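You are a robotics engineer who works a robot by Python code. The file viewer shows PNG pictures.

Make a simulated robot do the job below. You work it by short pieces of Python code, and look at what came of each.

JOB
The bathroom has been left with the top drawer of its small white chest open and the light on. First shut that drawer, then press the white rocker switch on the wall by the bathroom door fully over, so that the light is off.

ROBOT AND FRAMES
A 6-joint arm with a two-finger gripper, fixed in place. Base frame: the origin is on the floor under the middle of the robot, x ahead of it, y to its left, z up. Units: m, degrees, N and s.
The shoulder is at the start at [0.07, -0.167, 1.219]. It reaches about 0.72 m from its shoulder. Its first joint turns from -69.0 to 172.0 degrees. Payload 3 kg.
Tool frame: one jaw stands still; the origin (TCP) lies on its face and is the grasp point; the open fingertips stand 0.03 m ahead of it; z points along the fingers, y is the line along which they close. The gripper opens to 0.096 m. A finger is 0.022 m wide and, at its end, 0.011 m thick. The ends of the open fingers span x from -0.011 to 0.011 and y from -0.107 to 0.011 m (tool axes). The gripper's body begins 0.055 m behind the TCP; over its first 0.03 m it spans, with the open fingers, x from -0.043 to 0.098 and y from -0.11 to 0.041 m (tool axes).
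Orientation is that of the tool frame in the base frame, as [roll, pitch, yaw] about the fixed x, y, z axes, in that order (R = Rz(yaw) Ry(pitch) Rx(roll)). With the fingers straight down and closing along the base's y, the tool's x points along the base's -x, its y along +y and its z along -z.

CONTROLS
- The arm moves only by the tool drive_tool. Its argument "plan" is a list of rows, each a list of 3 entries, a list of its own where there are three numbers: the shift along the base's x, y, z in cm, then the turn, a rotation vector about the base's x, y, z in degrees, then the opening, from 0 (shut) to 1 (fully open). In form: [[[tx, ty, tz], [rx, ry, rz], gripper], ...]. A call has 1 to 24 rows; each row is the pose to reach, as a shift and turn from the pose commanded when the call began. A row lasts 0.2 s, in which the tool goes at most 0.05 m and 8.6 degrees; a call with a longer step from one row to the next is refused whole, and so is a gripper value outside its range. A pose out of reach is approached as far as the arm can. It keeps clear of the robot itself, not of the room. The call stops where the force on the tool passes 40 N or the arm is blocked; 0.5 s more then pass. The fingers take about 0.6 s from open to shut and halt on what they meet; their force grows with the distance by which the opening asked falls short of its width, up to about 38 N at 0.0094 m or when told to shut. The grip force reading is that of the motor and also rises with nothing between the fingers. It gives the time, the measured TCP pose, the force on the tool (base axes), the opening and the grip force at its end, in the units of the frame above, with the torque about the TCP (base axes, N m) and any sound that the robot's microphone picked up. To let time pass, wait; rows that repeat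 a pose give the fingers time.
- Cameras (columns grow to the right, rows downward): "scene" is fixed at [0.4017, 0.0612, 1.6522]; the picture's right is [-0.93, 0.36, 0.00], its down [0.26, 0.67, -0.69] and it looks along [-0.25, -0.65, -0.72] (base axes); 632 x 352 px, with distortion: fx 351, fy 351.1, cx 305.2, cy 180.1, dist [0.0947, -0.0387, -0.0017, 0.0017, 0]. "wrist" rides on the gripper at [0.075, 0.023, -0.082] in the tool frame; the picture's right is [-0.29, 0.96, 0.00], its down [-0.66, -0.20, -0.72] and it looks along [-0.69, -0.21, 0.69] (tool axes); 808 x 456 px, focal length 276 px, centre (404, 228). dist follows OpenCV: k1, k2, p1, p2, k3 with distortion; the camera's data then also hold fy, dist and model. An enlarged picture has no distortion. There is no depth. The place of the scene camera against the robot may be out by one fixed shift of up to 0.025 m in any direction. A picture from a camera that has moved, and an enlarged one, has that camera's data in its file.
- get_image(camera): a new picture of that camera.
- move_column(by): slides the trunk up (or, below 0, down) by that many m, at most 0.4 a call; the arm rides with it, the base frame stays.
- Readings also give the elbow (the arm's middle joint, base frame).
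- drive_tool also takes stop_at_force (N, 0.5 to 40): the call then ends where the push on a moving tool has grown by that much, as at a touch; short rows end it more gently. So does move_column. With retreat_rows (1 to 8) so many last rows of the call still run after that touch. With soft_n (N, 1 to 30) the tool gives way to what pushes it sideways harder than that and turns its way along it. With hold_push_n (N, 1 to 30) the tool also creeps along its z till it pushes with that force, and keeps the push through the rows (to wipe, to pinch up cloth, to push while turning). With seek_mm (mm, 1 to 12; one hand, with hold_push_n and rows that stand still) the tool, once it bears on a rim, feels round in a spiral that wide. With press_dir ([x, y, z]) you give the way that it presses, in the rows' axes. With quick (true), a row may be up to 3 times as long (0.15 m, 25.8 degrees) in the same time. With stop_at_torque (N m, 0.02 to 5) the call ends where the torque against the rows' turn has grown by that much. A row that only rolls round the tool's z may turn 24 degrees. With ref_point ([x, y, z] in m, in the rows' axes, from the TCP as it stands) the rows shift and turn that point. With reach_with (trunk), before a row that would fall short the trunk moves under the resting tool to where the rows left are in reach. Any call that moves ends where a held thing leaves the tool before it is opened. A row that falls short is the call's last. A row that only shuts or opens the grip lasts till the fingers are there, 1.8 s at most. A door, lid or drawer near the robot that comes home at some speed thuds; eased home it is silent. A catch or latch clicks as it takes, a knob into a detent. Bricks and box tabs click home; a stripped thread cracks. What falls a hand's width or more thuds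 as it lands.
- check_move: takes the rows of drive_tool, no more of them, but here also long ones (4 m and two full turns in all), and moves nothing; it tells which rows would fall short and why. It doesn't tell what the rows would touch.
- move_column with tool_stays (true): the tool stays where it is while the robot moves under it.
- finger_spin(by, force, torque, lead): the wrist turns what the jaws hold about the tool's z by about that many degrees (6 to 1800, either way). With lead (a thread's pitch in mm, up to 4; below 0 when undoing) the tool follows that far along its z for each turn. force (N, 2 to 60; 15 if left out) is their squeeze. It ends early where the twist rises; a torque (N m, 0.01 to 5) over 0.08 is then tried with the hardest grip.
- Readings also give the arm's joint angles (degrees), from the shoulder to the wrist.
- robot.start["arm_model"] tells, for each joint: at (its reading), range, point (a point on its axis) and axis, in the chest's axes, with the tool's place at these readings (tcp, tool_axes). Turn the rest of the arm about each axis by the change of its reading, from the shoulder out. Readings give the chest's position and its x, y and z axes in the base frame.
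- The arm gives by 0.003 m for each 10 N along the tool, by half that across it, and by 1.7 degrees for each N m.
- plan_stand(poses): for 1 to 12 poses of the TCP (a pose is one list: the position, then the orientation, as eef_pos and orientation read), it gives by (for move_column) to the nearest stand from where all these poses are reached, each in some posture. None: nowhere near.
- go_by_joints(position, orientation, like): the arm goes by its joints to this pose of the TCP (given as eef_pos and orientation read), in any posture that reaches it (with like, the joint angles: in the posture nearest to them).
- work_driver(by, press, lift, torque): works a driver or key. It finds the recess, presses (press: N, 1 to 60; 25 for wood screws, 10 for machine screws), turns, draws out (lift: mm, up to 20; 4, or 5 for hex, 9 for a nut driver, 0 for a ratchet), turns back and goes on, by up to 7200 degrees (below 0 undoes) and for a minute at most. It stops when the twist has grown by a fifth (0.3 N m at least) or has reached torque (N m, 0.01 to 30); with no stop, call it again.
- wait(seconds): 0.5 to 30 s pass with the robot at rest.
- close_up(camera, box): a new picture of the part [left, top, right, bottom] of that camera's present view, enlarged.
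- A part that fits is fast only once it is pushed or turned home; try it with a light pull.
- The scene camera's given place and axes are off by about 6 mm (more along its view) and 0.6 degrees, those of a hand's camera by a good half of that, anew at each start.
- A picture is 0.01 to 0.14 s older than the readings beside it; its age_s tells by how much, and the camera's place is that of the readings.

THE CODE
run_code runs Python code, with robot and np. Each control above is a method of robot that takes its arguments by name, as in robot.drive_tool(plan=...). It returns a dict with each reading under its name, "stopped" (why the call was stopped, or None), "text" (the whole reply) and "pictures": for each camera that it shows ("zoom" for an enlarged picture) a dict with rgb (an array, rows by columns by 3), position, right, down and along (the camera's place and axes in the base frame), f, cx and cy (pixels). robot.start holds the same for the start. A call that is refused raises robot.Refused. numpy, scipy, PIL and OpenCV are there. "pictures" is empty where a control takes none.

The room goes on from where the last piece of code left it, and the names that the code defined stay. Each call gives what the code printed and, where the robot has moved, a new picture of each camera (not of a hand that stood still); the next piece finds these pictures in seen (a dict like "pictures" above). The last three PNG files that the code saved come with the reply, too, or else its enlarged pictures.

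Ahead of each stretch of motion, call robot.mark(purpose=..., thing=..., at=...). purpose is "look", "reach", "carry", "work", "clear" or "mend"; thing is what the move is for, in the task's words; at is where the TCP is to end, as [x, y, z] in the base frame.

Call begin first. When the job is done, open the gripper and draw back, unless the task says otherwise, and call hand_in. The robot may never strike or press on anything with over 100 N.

Request:
begin()

```text
The code runs in /workdir/runs/start0.
clock: 0.0
eef_pos: [0.2496, -0.3519, 1.3286]
orientation: [180.0, 0.2, 180.0]
wrist_force: [0.0, 0.5, 0.4]
ft_torque: [-0.02, -0.02, 0.0]
finger_gap: 0.0959
grip_force: 0.0
joint angles: [26.3, 147.0, 0.0, 103.3, 149.5, -105.0, 7.4]
elbow: [-0.0027, -0.3103, 1.428]
trunk travel left (down, up): [-0.797, 0.143]
chest position: [0.0003, -0.0033, 1.2196]
chest axes: [[1.0, 0.0, 0.0004], [0.0, 1.0, 0.0023], [-0.0004, -0.0023, 1.0]]
at 0 s; pictures: scene, wrist
```

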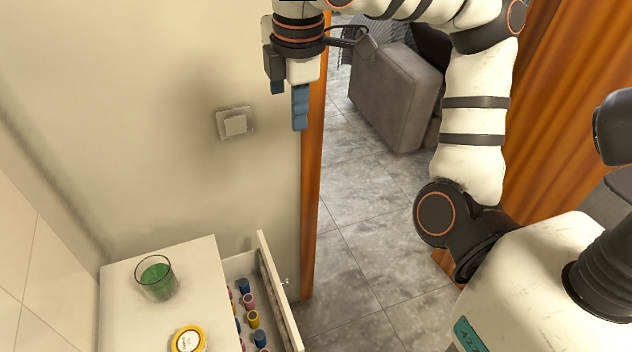

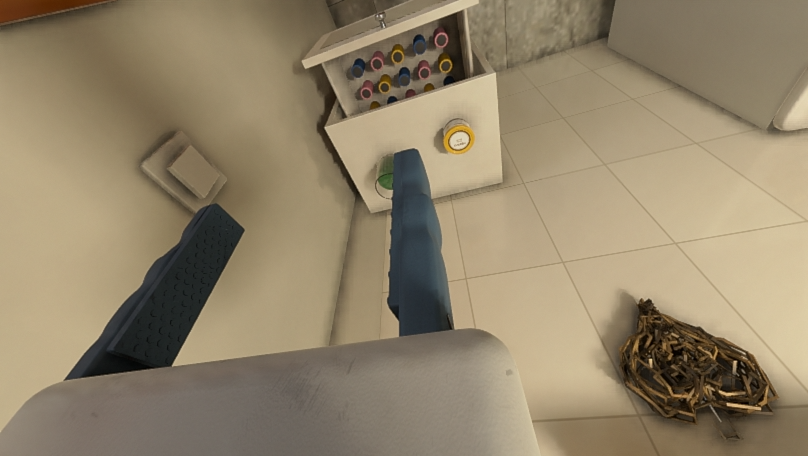

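```python
from PIL import Image
import cv2
print(robot.start.keys())
for k,v in robot.start.items():
    if k!='pictures': print(k, v)
for c,p in robot.start['pictures'].items():
    print(c,{k:v for k,v in p.items() if k!='rgb'})
S0=robot.start['pictures']['scene']; W0=robot.start['pictures']['wrist']
Image.fromarray(S0['rgb']).resize((1896,1056),Image.LANCZOS).save('s0.png')
Image.fromarray(W0['rgb']).resize((1616,912),Image.LANCZOS).save('w0.png')
```

```text
dict_keys(['stopped', 'text', 'clock', 'eef_pos', 'orientation', 'wrist_force', 'ft_torque', 'finger_gap', 'grip_force', 'joint angles', 'elbow', 'trunk travel left (down, up)', 'chest position', 'chest axes', 'pictures', 'arm_model'])
stopped None
text clock: 0.0
eef_pos: [0.2496, -0.3519, 1.3286]
orientation: [180.0, 0.2, 180.0]
wrist_force: [0.0, 0.5, 0.4]
ft_torque: [-0.02, -0.02, 0.0]
finger_gap: 0.0959
grip_force: 0.0
joint angles: [26.3, 147.0, 0.0, 103.3, 149.5, -105.0, 7.4]
elbow: [-0.0027, -0.3103, 1.428]
trunk travel left (down, up): [-0.797, 0.143]
chest position: [0.0003, -0.0033, 1.2196]
chest axes: [[1.0, 0.0, 0.0004], [0.0, 1.0, 0.0023], [-0.0004, -0.0023, 1.0]]
clock 0.0
eef_pos [0.2496, -0.3519, 1.3286]
orientation [180.0, 0.2, 180.0]
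wrist_force [0.0, 0.5, 0.4]
ft_torque [-0.02, -0.02, 0.0]
finger_gap 0.0959
grip_force 0.0
joint angles [26.3, 147.0, 0.0, 103.3, 149.5, -105.0, 7.4]
elbow [-0.0027, -0.3103, 1.428]
trunk travel left (down, up) [-0.797, 0.143]
chest position [0.0003, -0.0033, 1.2196]
chest axes [[1.0, 0.0, 0.0004], [0.0, 1.0, 0.0023], [-0.0004, -0.0023, 1.0]]
arm_model {'at': [26.32, 146.96, 0.0, 103.25, 149.5, -105.01, 7.39], 'range': [[-66.0, 170.0], [-23.0, 147.0], [0.0, 0.0], [2.0, 144.0], [-164.0, 164.0], [-115.0, 115.0], [-172.0, 172.0]], 'point': [[0.0705, -0.0998, 0.0002], [0.0705, -0.1641, 0.0003], [0.0412, -0.2069, 0.0596], [-0.0024, -0.3067, 0.2102], [0.0735, -0.3108, 0.2548], [0.2511, -0.3449, 0.301], [0.2511, -0.3452, 0.246]], 'axis': [[0.0, -1.0, 0.0023], [-0.8965, -0.001, -0.443], [0.0, 0.0, 0.0], [-0.2416, 0.8394, 0.4868], [0.9578, 0.1256, 0.2587], [0.1289, -0.9916, 0.004], [0.0002, -0.0041, -1.0]], 'slides': [False, False, False, False, False, False, False], 'tcp': [0.2511, -0.3457, 0.111], 'tool_axes': [[-1.0, -0.0002, -0.0002], [-0.0002, 1.0, -0.0041], [0.0002, -0.0041, -1.0]]}
scene {'position': array([0.4017, 0.0612, 1.6522]), 'right': array([-0.9314,  0.3639,  0.    ]), 'down': array([ 0.2616,  0.6697, -0.695 ]), 'along': array([-0.2529, -0.6473, -0.719 ]), 'f': 351.0, 'cx': 305.2, 'cy': 180.1, 'fy': 351.1, 'dist': array([ 0.0947, -0.0387, -0.0017,  0.0017,  0.    ]), 'model': 'radial', 'age_s': 0.013}
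wrist {'position': array([ 0.1745, -0.3286,  1.4083]), 'right': array([0.2941, 0.9557, 0.0019]), 'down': array([ 0.6587, -0.2042,  0.7242]), 'along': array([ 0.6925, -0.2117, -0.6896]), 'f': 275.9, 'cx': 404.0, 'cy': 228.0, 'age_s': 0.029}
at 0 s; pictures: s0.png, w0.png
```

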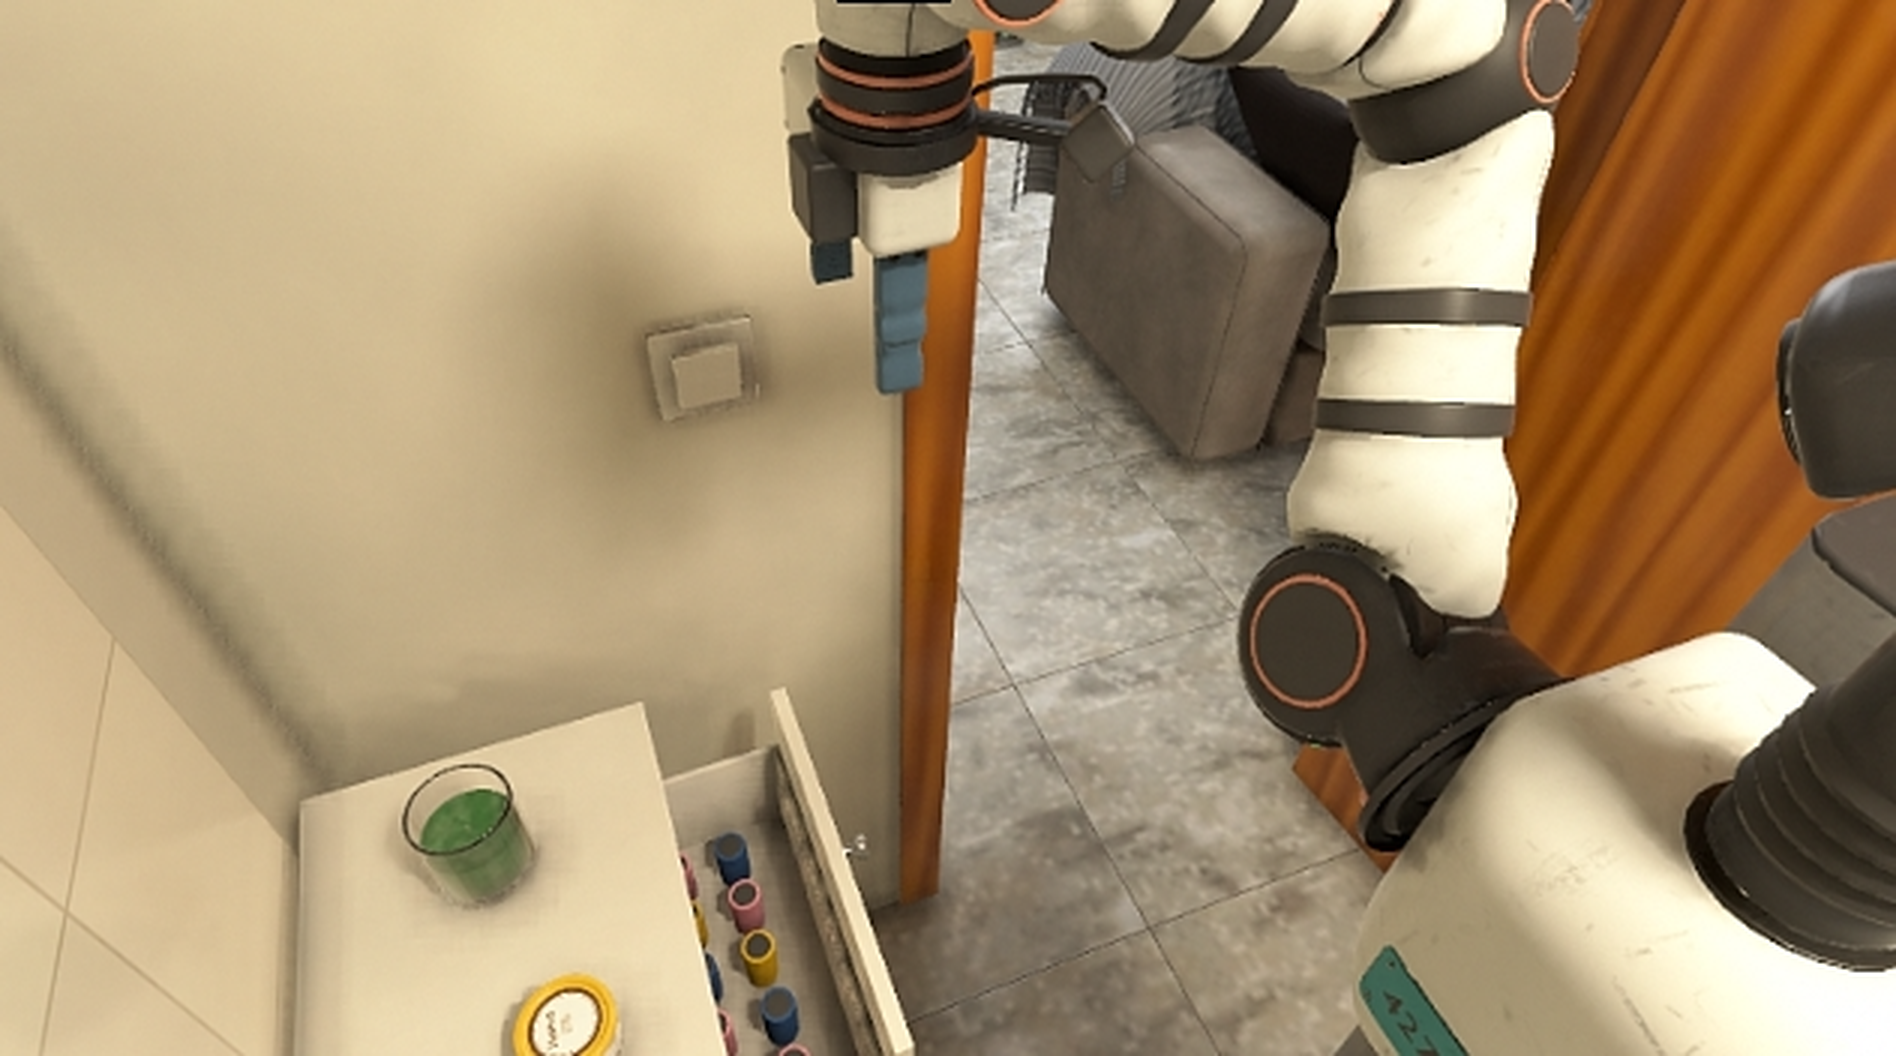

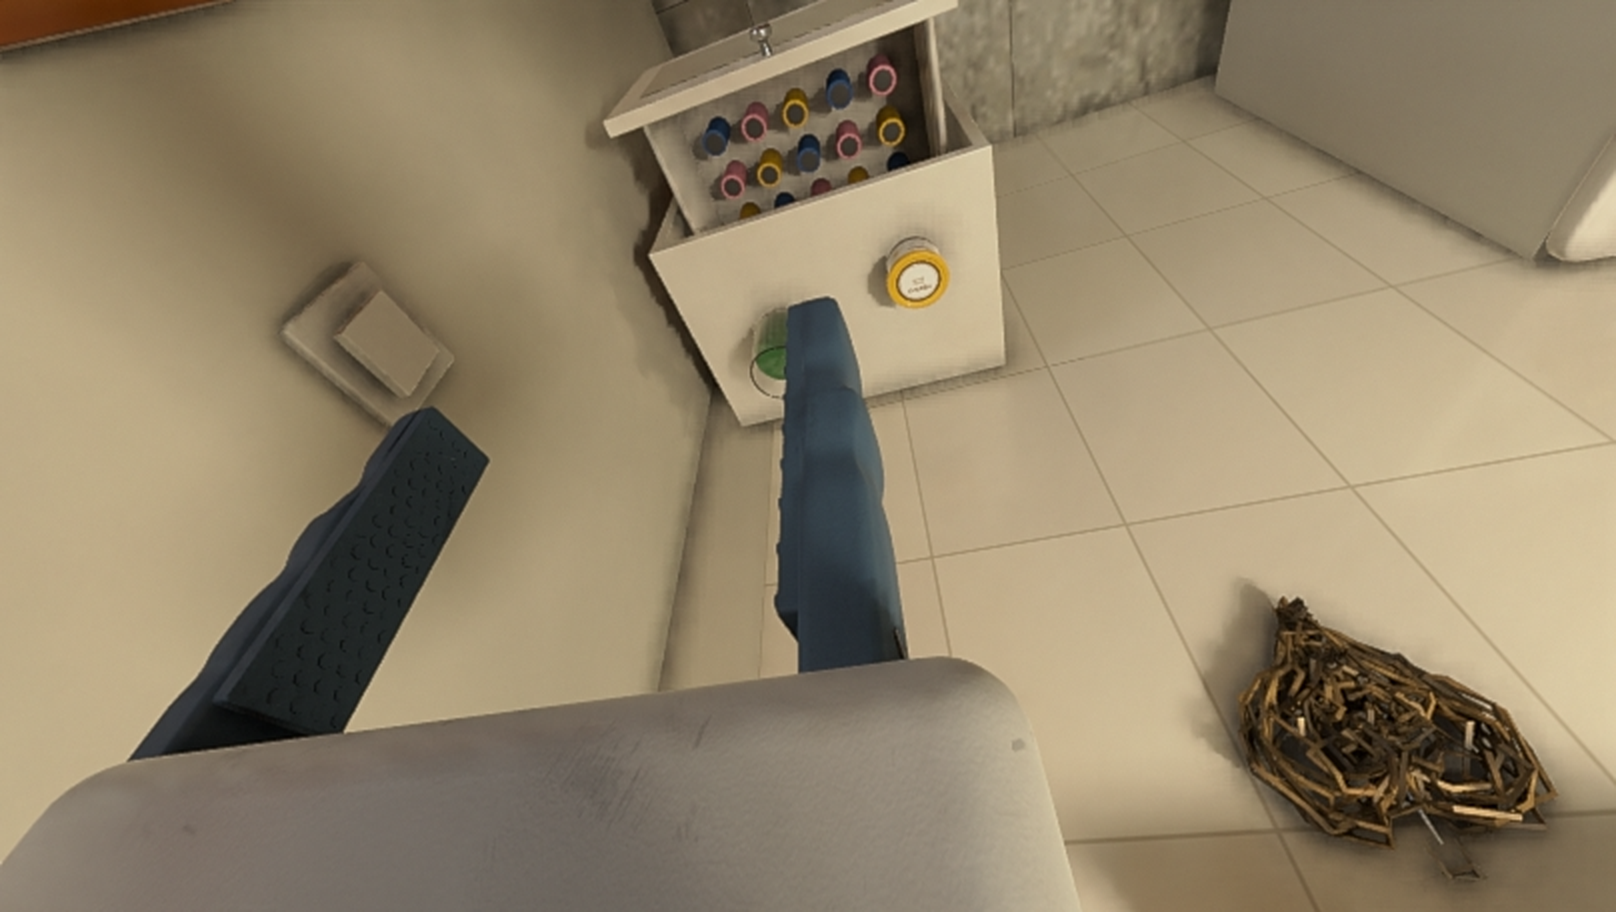

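```python
def cu(cam,box,name):
    r=robot.close_up(camera=cam,box=box)
    p=r['pictures']['zoom']
    print(name,p['rgb'].shape,{k:v for k,v in p.items() if k!='rgb'})
    Image.fromarray(p['rgb']).save(name+'.png')
    return p
Zs_sw=cu('scene',[205,95,265,150],'zs_sw')
Zw_sw=cu('wrist',[130,120,240,225],'zw_sw')
Zw_dr=cu('wrist',[290,0,510,140],'zw_dr')
```

```text
zs_sw (351, 632, 3) {'position': array([0.4017, 0.0612, 1.6522]), 'right': array([-0.9314,  0.3639,  0.    ]), 'down': array([ 0.2616,  0.6697, -0.695 ]), 'along': array([-0.2529, -0.6473, -0.719 ]), 'f': 2254.7, 'cx': 763.8, 'cy': 542.4, 'age_s': 0.013}
zw_sw (456, 808, 3) {'position': array([ 0.1745, -0.3286,  1.4083]), 'right': array([0.2941, 0.9557, 0.0019]), 'down': array([ 0.6587, -0.2042,  0.7242]), 'along': array([ 0.6925, -0.2117, -0.6896]), 'f': 1198.4, 'cx': 1355.1, 'cy': 469.0, 'age_s': 0.029}
zw_dr (456, 808, 3) {'position': array([ 0.1745, -0.3286,  1.4083]), 'right': array([0.2941, 0.9557, 0.0019]), 'down': array([ 0.6587, -0.2042,  0.7242]), 'along': array([ 0.6925, -0.2117, -0.6896]), 'f': 898.8, 'cx': 417.0, 'cy': 742.6, 'age_s': 0.029}
at 0 s; pictures: zs_sw.png, zw_sw.png, zw_dr.png
```

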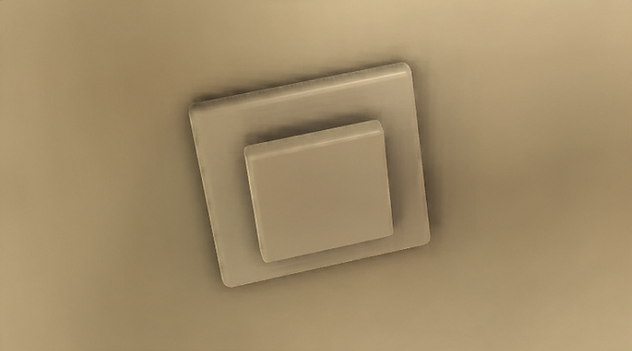

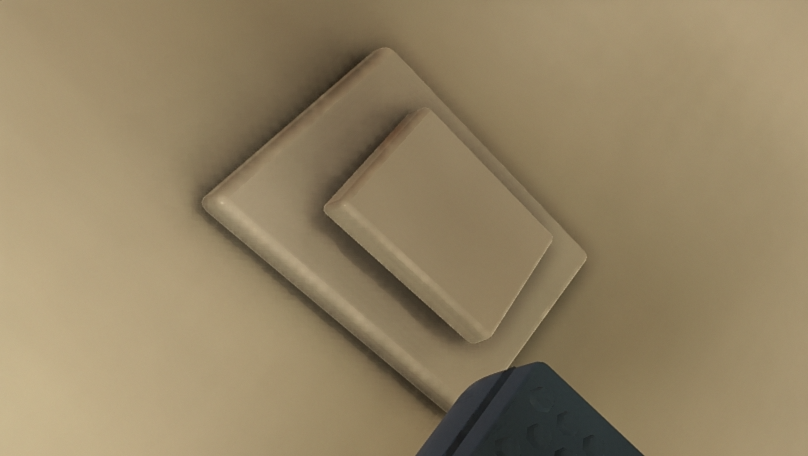

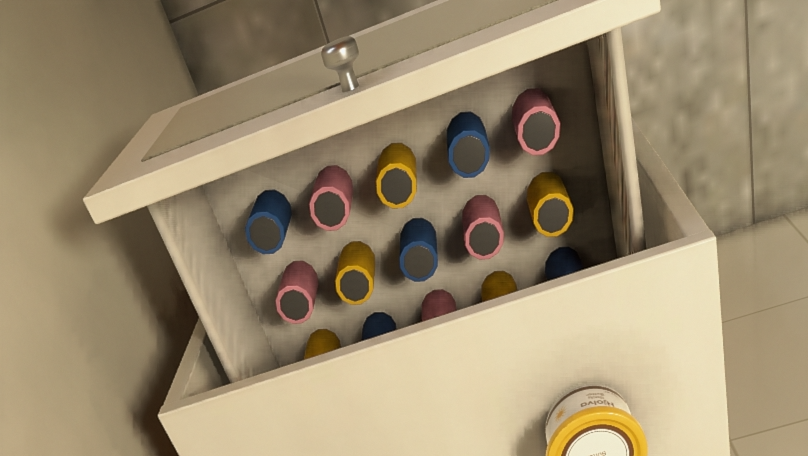

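```python
Zs_dr=cu('scene',[195,220,325,352],'zs_dr')
Zs_ch=cu('scene',[85,215,325,352],'zs_ch')
Zw_ch=cu('wrist',[290,0,520,225],'zw_ch')
```

```text
zs_dr (351, 632, 3) {'position': array([0.4017, 0.0612, 1.6522]), 'right': array([-0.9314,  0.3639,  0.    ]), 'down': array([ 0.2616,  0.6697, -0.695 ]), 'along': array([-0.2529, -0.6473, -0.719 ]), 'f': 953.7, 'cx': 437.6, 'cy': -107.8, 'age_s': 0.013}
zs_ch (351, 632, 3) {'position': array([0.4017, 0.0612, 1.6522]), 'right': array([-0.9314,  0.3639,  0.    ]), 'down': array([ 0.2616,  0.6697, -0.695 ]), 'along': array([-0.2529, -0.6473, -0.719 ]), 'f': 914.7, 'cx': 569.6, 'cy': -89.0, 'age_s': 0.013}
zw_ch (456, 808, 3) {'position': array([ 0.1745, -0.3286,  1.4083]), 'right': array([0.2941, 0.9557, 0.0019]), 'down': array([ 0.6587, -0.2042,  0.7242]), 'along': array([ 0.6925, -0.2117, -0.6896]), 'f': 559.2, 'cx': 402.0, 'cy': 462.1, 'age_s': 0.029}
at 0 s; pictures: zs_dr.png, zs_ch.png, zw_ch.png
```

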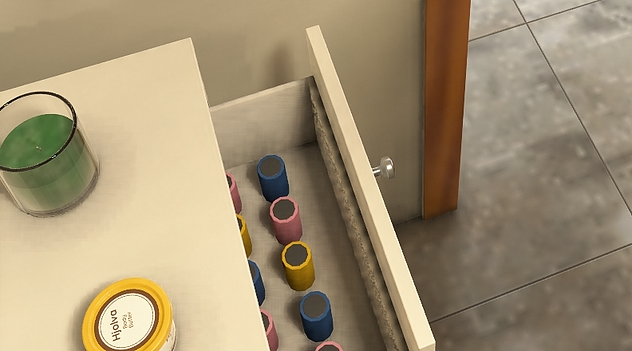

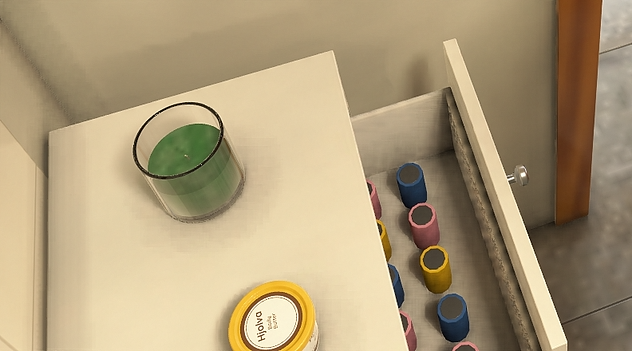

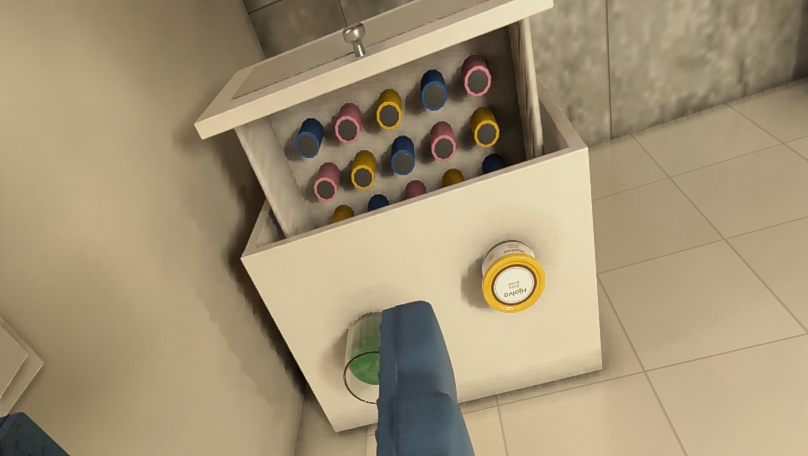

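```python
def ray(p,u,v):
    if 'dist' in p and p.get('dist') is not None:
        K=np.array([[p['f'],0,p['cx']],[0,p.get('fy',p['f']),p['cy']],[0,0,1.]])
        x,y=cv2.undistortPoints(np.array([[[u,v]]],float),K,np.array(p['dist'],float))[0,0]
    else:
        x=(u-p['cx'])/p['f']; y=(v-p['cy'])/p['f']
    d=np.array(p['along'])+x*np.array(p['right'])+y*np.array(p['down'])
    return np.array(p['position'],float), d/np.linalg.norm(d)
def tri(*rs):
    A=np.zeros((3,3));b=np.zeros(3)
    for o,d in rs:
        M=np.eye(3)-np.outer(d,d);A+=M;b+=M@o
    X=np.linalg.solve(A,b)
    e=[np.linalg.norm(np.cross(X-o,d)) for o,d in rs]
    return X,e
def proj(p,X):
    d=np.array(X)-p['position']
    z=d@p['along'];x=d@p['right']/z;y=d@p['down']/z
    if p.get('dist') is not None:
        k1,k2,p1,p2,k3=p['dist'];r2=x*x+y*y;s=1+k1*r2+k2*r2*r2+k3*r2**3
        x,y=x*s+2*p1*x*y+p2*(r2+2*x*x),y*s+p1*(r2+2*y*y)+2*p2*x*y
    return np.array([p['cx']+p['f']*x,p['cy']+p.get('fy',p['f'])*y])
np.set_printoptions(precision=4,suppress=True)
pairs={
'chest front corner wall':((Zs_dr,191,38),(Zw_dr,159,416)),
'chest back corner wall':((Zs_ch,49,131),(Zw_ch,336,432)),
'drawer top wall outer':((Zs_dr,318,26),(Zw_dr,84,201)),
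'drawer top wall inner':((Zs_dr,306,28),(Zw_dr,96,224)),
'drawer top far outer':((Zs_dr,435,343),(Zw_ch,553,-4)),
'knob':((Zs_dr,387,167),(Zw_dr,340,52)),
'blue1':((Zs_dr,271,165),(Zw_dr,265,234)),
'pink1':((Zs_dr,284,208),(Zw_dr,330,210)),
'yel1':((Zs_dr,296,253),(Zw_dr,396,186)),
'blue2':((Zs_dr,315,305),(Zw_dr,468,154)),
'jar':((Zs_dr,127,319),(Zw_ch,514,284)),
'plate top -x':((Zs_sw,408,70),(Zw_sw,217,203)),
'plate bot -x':((Zs_sw,430,243),(Zw_sw,388,48)),
'plate bot +x':((Zs_sw,226,288),(Zw_sw,587,257)),
'rock top -x':((Zs_sw,382,129),(Zw_sw,340,207)),
'rock top +x':((Zs_sw,249,158),(Zw_sw,491,337)),
'rock bot -x':((Zs_sw,393,235),(Zw_sw,429,109)),
'rock bot +x':((Zs_sw,266,263),(Zw_sw,552,238)),
}
P={}
for k,(a,b) in pairs.items():
    X,e=tri(ray(*a),ray(*b));P[k]=X;print(k,X,np.array(e))
```

```text
chest front corner wall [ 0.4261 -0.6092  0.7753] [0.0085 0.0085]
chest back corner wall [ 0.7307 -0.6136  0.7718] [0.0126 0.0126]
drawer top wall outer [ 0.2879 -0.59    0.7562] [0.007 0.007]
drawer top wall inner [ 0.3016 -0.5888  0.7603] [0.0076 0.0076]
drawer top far outer [ 0.2902 -0.221   0.7551] [0.0036 0.0036]
knob [ 0.2679 -0.4067  0.735 ] [0.0075 0.0075]
blue1 [ 0.3777 -0.5215  0.6103] [0.0089 0.0089]
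pink1 [ 0.3773 -0.4649  0.6087] [0.0086 0.0086]
yel1 [ 0.3779 -0.4098  0.6063] [0.0091 0.0091]
blue2 [ 0.3743 -0.3498  0.6016] [0.0085 0.0085]
jar [ 0.5287 -0.3061  0.823 ] [0.0103 0.0103]
plate top -x [ 0.26   -0.6707  1.1465] [0.0077 0.0077]
plate bot -x [ 0.2597 -0.6689  1.0647] [0.0072 0.0072]
plate bot +x [ 0.3441 -0.6731  1.0614] [0.0082 0.0082]
rock top -x [ 0.2755 -0.6563  1.1329] [0.0076 0.0076]
rock top +x [ 0.327  -0.6577  1.1307] [0.0087 0.0087]
rock bot -x [ 0.2758 -0.6608  1.0787] [0.0076 0.0076]
rock bot +x [ 0.3273 -0.6648  1.0757] [0.0081 0.0081]
at 0 s; pictures: none, as the robot has not moved
```

```python
Zs_f=cu('scene',[255,70,325,140],'zs_f')
Zw_f=cu('wrist',[180,130,460,290],'zw_f')
from scipy.spatial.transform import Rotation as Rot
def Rm(o): return Rot.from_euler('xyz',o,degrees=True).as_matrix()
p0=np.array(robot.start['eef_pos']);R0=Rm(robot.start['orientation'])
for x in(-.011,.011):
  for y in(0.011,0,-.096,-.107):
    X=p0+R0@np.array([x,y,.03]);print(x,y,proj(Zs_f,X),proj(Zw_f,X))
```

```text
zs_f (351, 632, 3) {'position': array([0.4017, 0.0612, 1.6522]), 'right': array([-0.9314,  0.3639,  0.    ]), 'down': array([ 0.2616,  0.6697, -0.695 ]), 'along': array([-0.2529, -0.6473, -0.719 ]), 'f': 1787.0, 'cx': 393.2, 'cy': 554.4, 'age_s': 0.013}
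zw_f (456, 808, 3) {'position': array([ 0.1745, -0.3286,  1.4083]), 'right': array([0.2941, 0.9557, 0.0019]), 'down': array([ 0.6587, -0.2042,  0.7242]), 'along': array([ 0.6925, -0.2117, -0.6896]), 'f': 786.4, 'cx': 643.4, 'cy': 279.3, 'age_s': 0.029}
-0.011 0.011 [344.4731 358.0596] [719.7422 164.5691]
-0.011 0 [332.2595 336.9454] [659.5294 179.0686]
-0.011 -0.096 [237.5872 173.2803] [208.1654 287.7591]
-0.011 -0.107 [227.9385 156.6002] [163.6381 298.4815]
0.011 0.011 [410.851  341.7112] [687.73    57.1761]
0.011 0 [397.9197 321.0146] [620.804   75.4353]
0.011 -0.096 [297.5705 160.4047] [127.7217 209.9612]
0.011 -0.107 [287.3319 144.0179] [ 79.8863 223.012 ]
at 0 s; pictures: zs_f.png, zw_f.png
```

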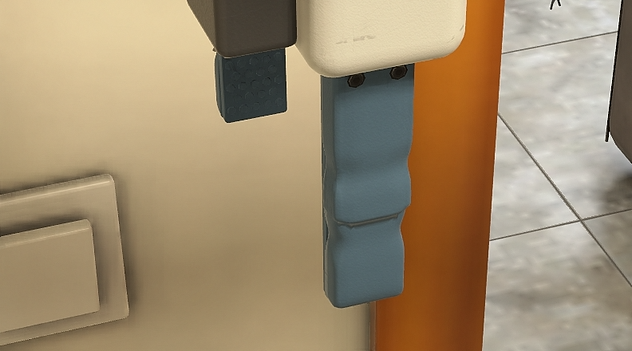

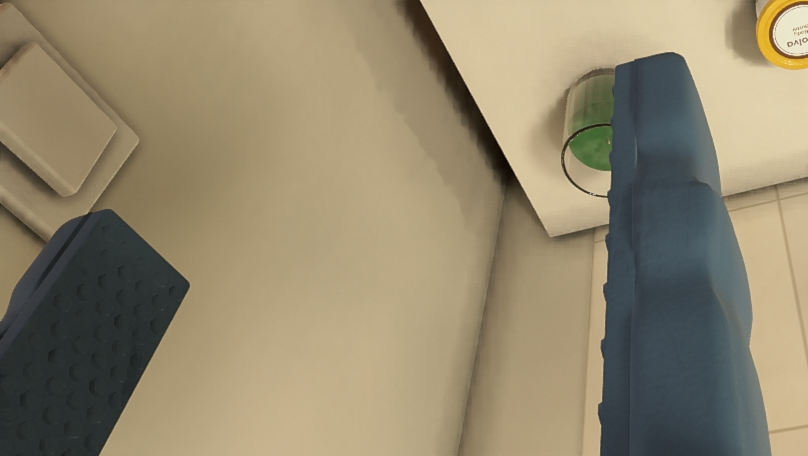

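```python
from scipy.optimize import least_squares
def adj(p,t,r):
    q=dict(p);R=Rot.from_rotvec(r).as_matrix()
    q['position']=np.array(p['position'])+t
    for k in('right','down','along'):q[k]=R@np.array(p[k])
    return q
T=lambda x,y:p0+R0@np.array([x,y,.03])
known_s=[(T(-.011,.011),(336,309)),(T(.011,.011),(404,293)),(T(-.011,-.096),(226,123)),(T(.011,-.096),(287,112))]
known_w=[(T(.011,0),(616,65)),(T(.011,.011),(682,49)),(T(-.011,-.096),(190,286)),(T(.011,-.096),(110,208))]
names=[k for k in pairs if k!='drawer top far outer']
def res(v):
    ts,rs,tw,rw=v[:3],v[3:6],v[6:9],v[9:12];Xs=v[12:].reshape(-1,3);o=[]
    D=dict(zip(names,Xs))
    for k,X in D.items():
        a,b=pairs[k]
        o+=list((proj(adj(a[0],ts,rs),X)-a[1:])/2.);o+=list((proj(adj(b[0],tw,rw),X)-b[1:])/2.)
    for X,uv in known_s:o+=list((proj(adj(Zs_f,ts,rs),X)-uv)/4)
    for X,uv in known_w:o+=list((proj(adj(Zw_f,tw,rw),X)-uv)/8)
    o+=list(ts/.014)+list(rs/np.radians(.45))+list(tw/.003)+list(rw/np.radians(.3))
    o+=[(D['chest front corner wall'][2]-D['chest back corner wall'][2])/.001]
    o+=[(D['blue1'][2]-D['blue2'][2])/.002]
    return np.array(o)
v0=np.r_[np.zeros(12),np.concatenate([P[k] for k in names])]
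s=least_squares(res,v0,x_scale=0.01);v=s.x
print(s.cost,v[:3],np.degrees(v[3:6]),v[6:9],np.degrees(v[9:12]))
C=np.linalg.inv(s.jac.T@s.jac);sd=np.sqrt(np.diag(C))
PB=dict(zip(names,v[12:].reshape(-1,3)))
for (k,X),e in zip(PB.items(),sd[12:].reshape(-1,3)):print(k,X,e)
cal=v[:12].copy()
AS=lambda p:adj(p,cal[:3],cal[3:6])
AW0=lambda p:adj(p,cal[6:9],cal[9:12])
def onz(r,z):o,d=r;return o+d*(z-o[2])/d[2]
def ony(r,y):o,d=r;return o+d*(y-o[1])/d[1]
def onx(r,x):o,d=r;return o+d*(x-o[0])/d[0]
zt=PB['chest front corner wall'][2];zd=PB['drawer top wall outer'][2]
print('chest far front',onz(ray(AW0(Zw_dr),716,237),zt),'far back',onz(ray(AW0(Zw_ch),602,369),zt))
print('drawer far inner',onz(ray(AW0(Zw_dr),661,12),zd),'outer',onz(ray(AS(Zs_dr),435,343),zd))
xd=PB['drawer top wall outer'][0]
print('drawer bottom wall outer',onx(ray(AW0(Zw_dr),152,115),xd))
print('panel',onx(ray(AW0(Zw_dr),142,160),xd),onx(ray(AW0(Zw_dr),180,108),xd),'knob base',onx(ray(AW0(Zw_dr),350,88),xd))
print('door frame floor',onz(ray(AS(Zs_dr),424,219),0),onz(ray(AS(Zs_dr),457,209),0))
```

```text
5.4314935143880945 [-0.0019  0.0018 -0.0188] [0.1452 0.5073 0.3661] [ 0.0025  0.0003 -0.0021] [ 0.1034 -0.2572 -0.2092]
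chest front corner wall [ 0.4258 -0.6039  0.768 ] [0.0049 0.007  0.0134]
chest back corner wall [ 0.7265 -0.6056  0.768 ] [0.0106 0.0078 0.0134]
drawer top wall outer [ 0.2884 -0.5872  0.7451] [0.0031 0.0068 0.0145]
drawer top wall inner [ 0.302  -0.5856  0.7493] [0.0032 0.0067 0.0143]
knob [ 0.2678 -0.4021  0.727 ] [0.0029 0.0034 0.0133]
blue1 [ 0.3774 -0.5166  0.602 ] [0.0046 0.0058 0.0167]
pink1 [ 0.3764 -0.459   0.6043] [0.0046 0.005  0.0174]
yel1 [ 0.3768 -0.4038  0.6029] [0.0046 0.0042 0.017 ]
blue2 [ 0.373  -0.3437  0.6017] [0.0045 0.0036 0.0167]
jar [ 0.5263 -0.3005  0.8208] [0.0061 0.0032 0.0113]
plate top -x [ 0.2611 -0.6667  1.1373] [0.0016 0.0058 0.0046]
plate bot -x [ 0.2608 -0.668   1.0528] [0.0018 0.0064 0.0063]
plate bot +x [ 0.3448 -0.6689  1.0523] [0.0026 0.0061 0.0061]
rock top -x [ 0.2766 -0.6529  1.1234] [0.0017 0.0055 0.0047]
rock top +x [ 0.3277 -0.6526  1.1222] [0.0022 0.0053 0.0046]
rock bot -x [ 0.2768 -0.659   1.0677] [0.0018 0.006  0.0058]
rock bot +x [ 0.3281 -0.661   1.0663] [0.0023 0.0059 0.0057]
chest far front [ 0.4252 -0.199   0.768 ] far back [ 0.7251 -0.1992  0.768 ]
drawer far inner [ 0.3031 -0.2168  0.7451] outer [ 0.2862 -0.2168  0.7451]
drawer bottom wall outer [ 0.2884 -0.5878  0.5175]
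panel [ 0.2884 -0.5583  0.686 ] [ 0.2884 -0.5581  0.5376] knob base [ 0.2884 -0.4038  0.7139]
door frame floor [ 0.1339 -0.6566  0.    ] [ 0.0716 -0.6532  0.    ]
at 0 s; pictures: none, as the robot has not moved
```

```python
AM=robot.start['arm_model']
at=np.array(AM['at']);rng=np.array(AM['range']);pts=np.array(AM['point']);axs=np.array(AM['axis'])
chest=np.array(robot.start['chest position']);CA=np.array(robot.start['chest axes']).T
act=[0,1,3,4,5,6]
def fk(q,ch=None):
    ch=chest if ch is None else ch
    R=np.eye(3);t=np.zeros(3);J=[]
    for i in range(7):
        J.append(ch+CA@(R@pts[i]+t))
        if i==2:continue
        Ri=Rot.from_rotvec(axs[i]/np.linalg.norm(axs[i])*np.radians(q[i]-at[i])).as_matrix()
        t=R@(pts[i]-Ri@pts[i])+t;R=R@Ri
    return ch+CA@(R@np.array(AM['tcp'])+t),CA@R@np.array(AM['tool_axes']).T,np.array(J)
def ik(p,R,q0,ch=None):
    def f(x):
        q=np.zeros(7);q[act]=x;pp,RR,_=fk(q,ch)
        return np.r_[(pp-p)*1000,np.degrees(Rot.from_matrix(RR@R.T).as_rotvec())*3]
    x0=np.clip(np.array(q0)[act],rng[act,0]+1e-3,rng[act,1]-1e-3)
    s=least_squares(f,x0,bounds=(rng[act,0],rng[act,1]));q=np.zeros(7);q[act]=s.x
    return q,np.linalg.norm(s.fun)
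print(fk(at)[0])
def allik(p,R,n=40,ch=None):
    out=[];rs=np.random.RandomState(0)
    for i in range(n):
        q,e=ik(p,R,rs.uniform(rng[:,0],rng[:,1]),ch)
        if e<.5 and not any(np.abs(q-o).max()<2 for o in out):out.append(q)
    return out
Rdown=np.diag([-1.,1,-1])
RV=lambda *v:Rot.from_rotvec(np.radians(v)).as_matrix()
np.set_printoptions(precision=3,suppress=True,linewidth=170)
for tilt in(30,45):
  for x in(.24,.40):
    R=RV(0,-tilt,0)@Rdown
    print('drawer',tilt,x)
    for q in allik(np.array([x,-.365,.73]),R):print('   ',q.round(0),fk(q)[2][3])
for tilt in(45,60,90):
  for roll in (0,-45,45):
    R=RV(-tilt,0,0)@Rdown@RV(0,0,roll)
    tip=np.array([.3025,-.653,1.113])
    print('switch',tilt,roll,R[:,2],R[:,0])
    for q in allik(tip-R[:,2]*.03,R):print('   ',q.round(0),fk(q)[2][3])
```

```text
[ 0.2514 -0.3493  1.3299]
drawer 30 0.24
    [ -48.   54.    0.   85. -105.   10.  159.] [-0.026 -0.379  1.095]
    [-48.  39.   0. 103.  19. -23.  21.] [-0.064 -0.332  1.063]
drawer 30 0.4
    [  -7.   39.    0.   66. -122.   36.  154.] [ 0.072 -0.333  1.014]
    [ -9.  27.   0.  84.  29. -46.  -3.] [ 0.061 -0.285  0.983]
drawer 45 0.24
    [ -48.   54.    0.   86. -156.   -6. -151.] [-0.027 -0.379  1.095]
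    [-50.  54.   0.  99. 147.   8. -93.] [-0.029 -0.381  1.1  ]
drawer 45 0.4
    [-13.  33.   0.  62. -88.  17. 116.] [ 0.046 -0.31   0.999]
    [-15.  26.   0.  84.  32. -24.  -7.] [ 0.036 -0.284  0.985]
switch 45 0 [ 0.    -0.707 -0.707] [-1.  0.  0.]
switch 45 -45 [ 0.    -0.707 -0.707] [-0.707 -0.5    0.5  ]
switch 45 45 [ 0.    -0.707 -0.707] [-0.707  0.5   -0.5  ]
switch 60 0 [ 0.    -0.866 -0.5  ] [-1.  0.  0.]
switch 60 -45 [ 0.    -0.866 -0.5  ] [-0.707 -0.354  0.612]
switch 60 45 [ 0.    -0.866 -0.5  ] [-0.707  0.354 -0.612]
switch 90 0 [ 0. -1. -0.] [-1.  0.  0.]
switch 90 -45 [ 0. -1. -0.] [-0.707 -0.     0.707]
switch 90 45 [ 0. -1. -0.] [-0.707  0.    -0.707]
at 0 s; pictures: none, as the robot has not moved
```

```python
def eul(R):return Rot.from_matrix(R).as_euler('xyz',degrees=True)
tip=np.array([.3025,-.653,1.113])
for tilt in(45,60,90):
  for roll in (0,-45,45,90,-90,180):
    R=RV(-tilt,0,0)@Rdown@RV(0,0,roll)
    p=tip-R[:,2]*.03
    best=min((ik(p,R,np.random.uniform(rng[:,0],rng[:,1])) for _ in range(12)),key=lambda t:t[1])
    r=robot.plan_stand(poses=[list(p)+list(eul(R))])
    print(tilt,roll,best[0].round(0),round(best[1],1),r['text'])
```

```text
45 0 [  12.   96.    0.   69. -131.   92.  155.] 28.6 by: -0.2
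45 -45 [  12.   96.    0.   69. -131.   92.  110.] 28.6 by: -0.2
45 45 [  12.   96.    0.   69. -131.   92. -160.] 28.6 by: -0.2
45 90 [  12.   96.    0.   69. -131.   92. -115.] 28.6 by: -0.2
45 -90 [  12.   96.    0.   69. -131.   92.   65.] 28.6 by: -0.2
45 180 [  12.   96.    0.   69. -131.   92.  -25.] 28.6 by: -0.2
60 0 [   2.   98.    0.   80. -142.   93.  172.] 37.1 by: -0.2
60 -45 [   1.   98.    0.   80. -142.   92.  128.] 37.1 by: -0.2
60 45 [   3.   77.    0.   92.   17. -104.   43.] 39.9 by: -0.2
60 90 [   1.   98.    0.   80. -142.   92.  -97.] 37.2 by: -0.2
60 -90 [   1.   98.    0.   80. -142.   92.   83.] 37.1 by: -0.2
60 180 [   8.   73.    0.   91.   12. -105.  172.] 40.6 by: -0.2
90 0 [-24.  77.   0.  94. -13. -99.  23.] 23.0 by: 0.1
90 -45 [-24.  77.   0.  94. -13. -99. -22.] 23.0 by: 0.1
90 45 [-24.  77.   0.  94. -13. -99.  68.] 23.1 by: 0.1
solution.py:74: UserWarning: Gimbal lock detected. Setting third angle to zero since it is not possible to uniquely determine all angles.
90 90 [-24.  77.   0.  94. -13. -99. 113.] 23.1 by: 0.1
90 -90 [-24.  77.   0.  94. -13. -99. -67.] 23.0 by: 0.1
90 180 [ -24.   77.    0.   94.  -13.  -99. -157.] 23.0 by: 0.1
at 0 s; pictures: scene, wrist
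```

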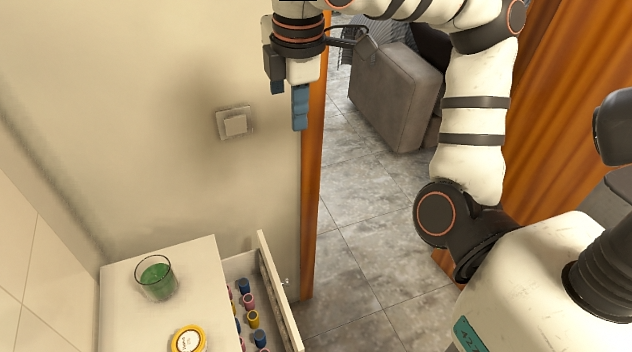

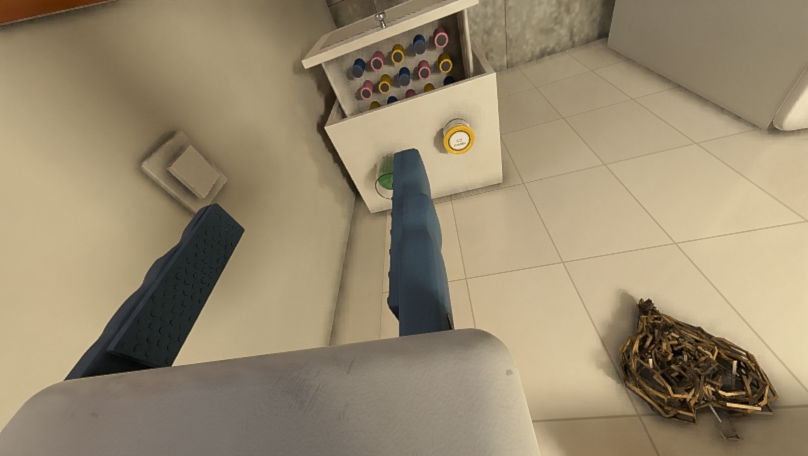

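```python
from scipy.spatial.transform import Slerp
def follow(way,q,ch,n=8,verbose=True):
    worst=0;Q=[]
    for (pa,Ra),(pb,Rb) in zip(way[:-1],way[1:]):
        sl=Slerp([0,1],Rot.from_matrix([Ra,Rb]))
        w=0
        for s in np.linspace(0,1,n+1)[1:]:
            q,e=ik(pa+(pb-pa)*s,sl(s).as_matrix(),q,ch);w=max(w,e);Q.append(q)
        if verbose:print('    ',pb,q.round(0),'err',round(w,1),'elbow',fk(q,ch)[2][3])
        worst=max(worst,w)
    return np.array(Q),worst
for dz in(-.3,-.4):
  ch=chest+[0,0,dz]
  for td in(30,45):
    for ts in(60,75):
      Rd=RV(0,-td,0)@Rdown;Rs=RV(-ts,0,0)@Rdown
      print(dz,td,ts)
      way=[(p0+[0,0,dz],R0),(np.array([.225,-.36,.74]),Rd),(np.array([.40,-.36,.74]),Rd),(np.array([.34,-.37,.80]),Rd),(tip-Rs[:,2]*.03+[0,.05,0],Rs),(tip-Rs[:,2]*.03,Rs)]
      follow(way,at,ch)
```

```text
-0.3 30 60
     [ 0.225 -0.36   0.74 ] [  -2.   74.    0.  144.   67. -115.   54.] err 142.9 elbow [ 0.096 -0.42   0.848]
     [ 0.4  -0.36  0.74] [ -0.  80.   0. 128.  65. -81.  39.] err 128.6 elbow [ 0.098 -0.426  0.874]
     [ 0.34 -0.37  0.8 ] [ 16.  87.   0. 130.  84. -99.  40.] err 74.7 elbow [ 0.101 -0.43   0.916]
     [ 0.302 -0.577  1.128] [ 11. 133.   0.  88.  72. -95. -11.] err 62.0 elbow [ 0.063 -0.359  1.101]
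     [ 0.302 -0.627  1.128] [  6. 131.   0.  76.  70. -88. -18.] err 0.0 elbow [ 0.081 -0.367  1.093]
-0.3 30 75
     [ 0.225 -0.36   0.74 ] [  -2.   74.    0.  144.   67. -115.   54.] err 142.9 elbow [ 0.096 -0.42   0.848]
     [ 0.4  -0.36  0.74] [ -0.  80.   0. 128.  65. -81.  39.] err 128.6 elbow [ 0.098 -0.426  0.874]
     [ 0.34 -0.37  0.8 ] [ 16.  87.   0. 130.  84. -99.  40.] err 74.7 elbow [ 0.101 -0.43   0.916]
     [ 0.302 -0.574  1.121] [  18.  119.    0.  102.   44. -103.   -9.] err 61.3 elbow [ 0.059 -0.398  1.047]
     [ 0.302 -0.624  1.121] [ 15. 116.   0.  91.  40. -94. -14.] err 0.0 elbow [ 0.067 -0.404  1.037]
-0.3 45 60
     [ 0.225 -0.36   0.74 ] [  -5.    6.    0.  144.  -29. -115.   -4.] err 157.2 elbow [ 0.076 -0.194  0.657]
     [ 0.4  -0.36  0.74] [ -9.  64.   0. 136.  30. -81.  46.] err 138.0 elbow [ 0.081 -0.404  0.803]
     [ 0.34 -0.37  0.8 ] [   9.   50.    0.  144.   27. -115.   35.] err 97.5 elbow [ 0.124 -0.369  0.757]
     [ 0.302 -0.577  1.128] [ 11. 133.   0.  88.  72. -95. -11.] err 88.5 elbow [ 0.063 -0.359  1.101]
     [ 0.302 -0.627  1.128] [  6. 131.   0.  76.  70. -88. -18.] err 0.0 elbow [ 0.081 -0.367  1.093]
-0.3 45 75
     [ 0.225 -0.36   0.74 ] [  -5.    6.    0.  144.  -29. -115.   -4.] err 157.2 elbow [ 0.076 -0.194  0.657]
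     [ 0.4  -0.36  0.74] [ -9.  64.   0. 136.  30. -81.  46.] err 138.0 elbow [ 0.081 -0.404  0.803]
     [ 0.34 -0.37  0.8 ] [   9.   50.    0.  144.   27. -115.   35.] err 97.5 elbow [ 0.124 -0.369  0.757]
     [ 0.302 -0.574  1.121] [  18.  119.    0.  102.   44. -103.   -9.] err 86.9 elbow [ 0.059 -0.398  1.047]
     [ 0.302 -0.624  1.121] [ 15. 116.   0.  91.  40. -94. -14.] err 0.0 elbow [ 0.067 -0.404  1.037]
-0.4 30 60
     [ 0.225 -0.36   0.74 ] [  39.  108.    0.  144.  118. -106.   52.] err 120.6 elbow [ 0.041 -0.417  0.9  ]
     [ 0.4  -0.36  0.74] [ 21.  88.   0. 126.  85. -90.  36.] err 111.0 elbow [ 0.1   -0.43   0.821]
     [ 0.34 -0.37  0.8 ] [  37.   94.    0.  124.  101. -104.   35.] err 45.3 elbow [ 0.081 -0.429  0.852]
     [ 0.302 -0.577  1.128] [  0. 147.   0.  63.  85. -86. -27.] err 23.5 elbow [ 0.097 -0.31   1.04 ]
     [ 0.302 -0.627  1.128] [-17. 147.   0.  33.  94. -80. -42.] err 13.6 elbow [ 0.161 -0.31   1.022]
-0.4 30 75
     [ 0.225 -0.36   0.74 ] [  39.  108.    0.  144.  118. -106.   52.] err 120.6 elbow [ 0.041 -0.417  0.9  ]
     [ 0.4  -0.36  0.74] [ 21.  88.   0. 126.  85. -90.  36.] err 111.0 elbow [ 0.1   -0.43   0.821]
     [ 0.34 -0.37  0.8 ] [  37.   94.    0.  124.  101. -104.   35.] err 45.3 elbow [ 0.081 -0.429  0.852]
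     [ 0.302 -0.574  1.121] [  6. 142.   0.  79.  67. -87. -16.] err 23.6 elbow [ 0.076 -0.328  1.029]
     [ 0.302 -0.624  1.121] [  0. 139.   0.  66.  66. -80. -22.] err 0.0 elbow [ 0.098 -0.339  1.018]
-0.4 45 60
     [ 0.225 -0.36   0.74 ] [  44.  108.    0.  144.  117. -105.   53.] err 148.1 elbow [ 0.035 -0.418  0.896]
     [ 0.4  -0.36  0.74] [ 20.  80.   0. 132.  68. -92.  42.] err 138.6 elbow [ 0.112 -0.426  0.785]
     [ 0.34 -0.37  0.8 ] [  39.   91.    0.  130.   93. -102.   40.] err 76.5 elbow [ 0.088 -0.43   0.842]
     [ 0.302 -0.577  1.128] [  0. 147.   0.  63.  85. -86. -27.] err 51.2 elbow [ 0.097 -0.31   1.04 ]
     [ 0.302 -0.627  1.128] [-17. 147.   0.  33.  94. -80. -42.] err 13.6 elbow [ 0.161 -0.31   1.022]
-0.4 45 75
     [ 0.225 -0.36   0.74 ] [  44.  108.    0.  144.  117. -105.   53.] err 148.1 elbow [ 0.035 -0.418  0.896]
     [ 0.4  -0.36  0.74] [ 20.  80.   0. 132.  68. -92.  42.] err 138.6 elbow [ 0.112 -0.426  0.785]
     [ 0.34 -0.37  0.8 ] [  39.   91.    0.  130.   93. -102.   40.] err 76.5 elbow [ 0.088 -0.43   0.842]
     [ 0.302 -0.574  1.121] [  6. 142.   0.  79.  67. -87. -16.] err 51.3 elbow [ 0.076 -0.328  1.029]
     [ 0.302 -0.624  1.121] [  0. 139.   0.  66.  66. -80. -22.] err 0.0 elbow [ 0.098 -0.339  1.018]
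at 0 s; pictures: none, as the robot has not moved
```

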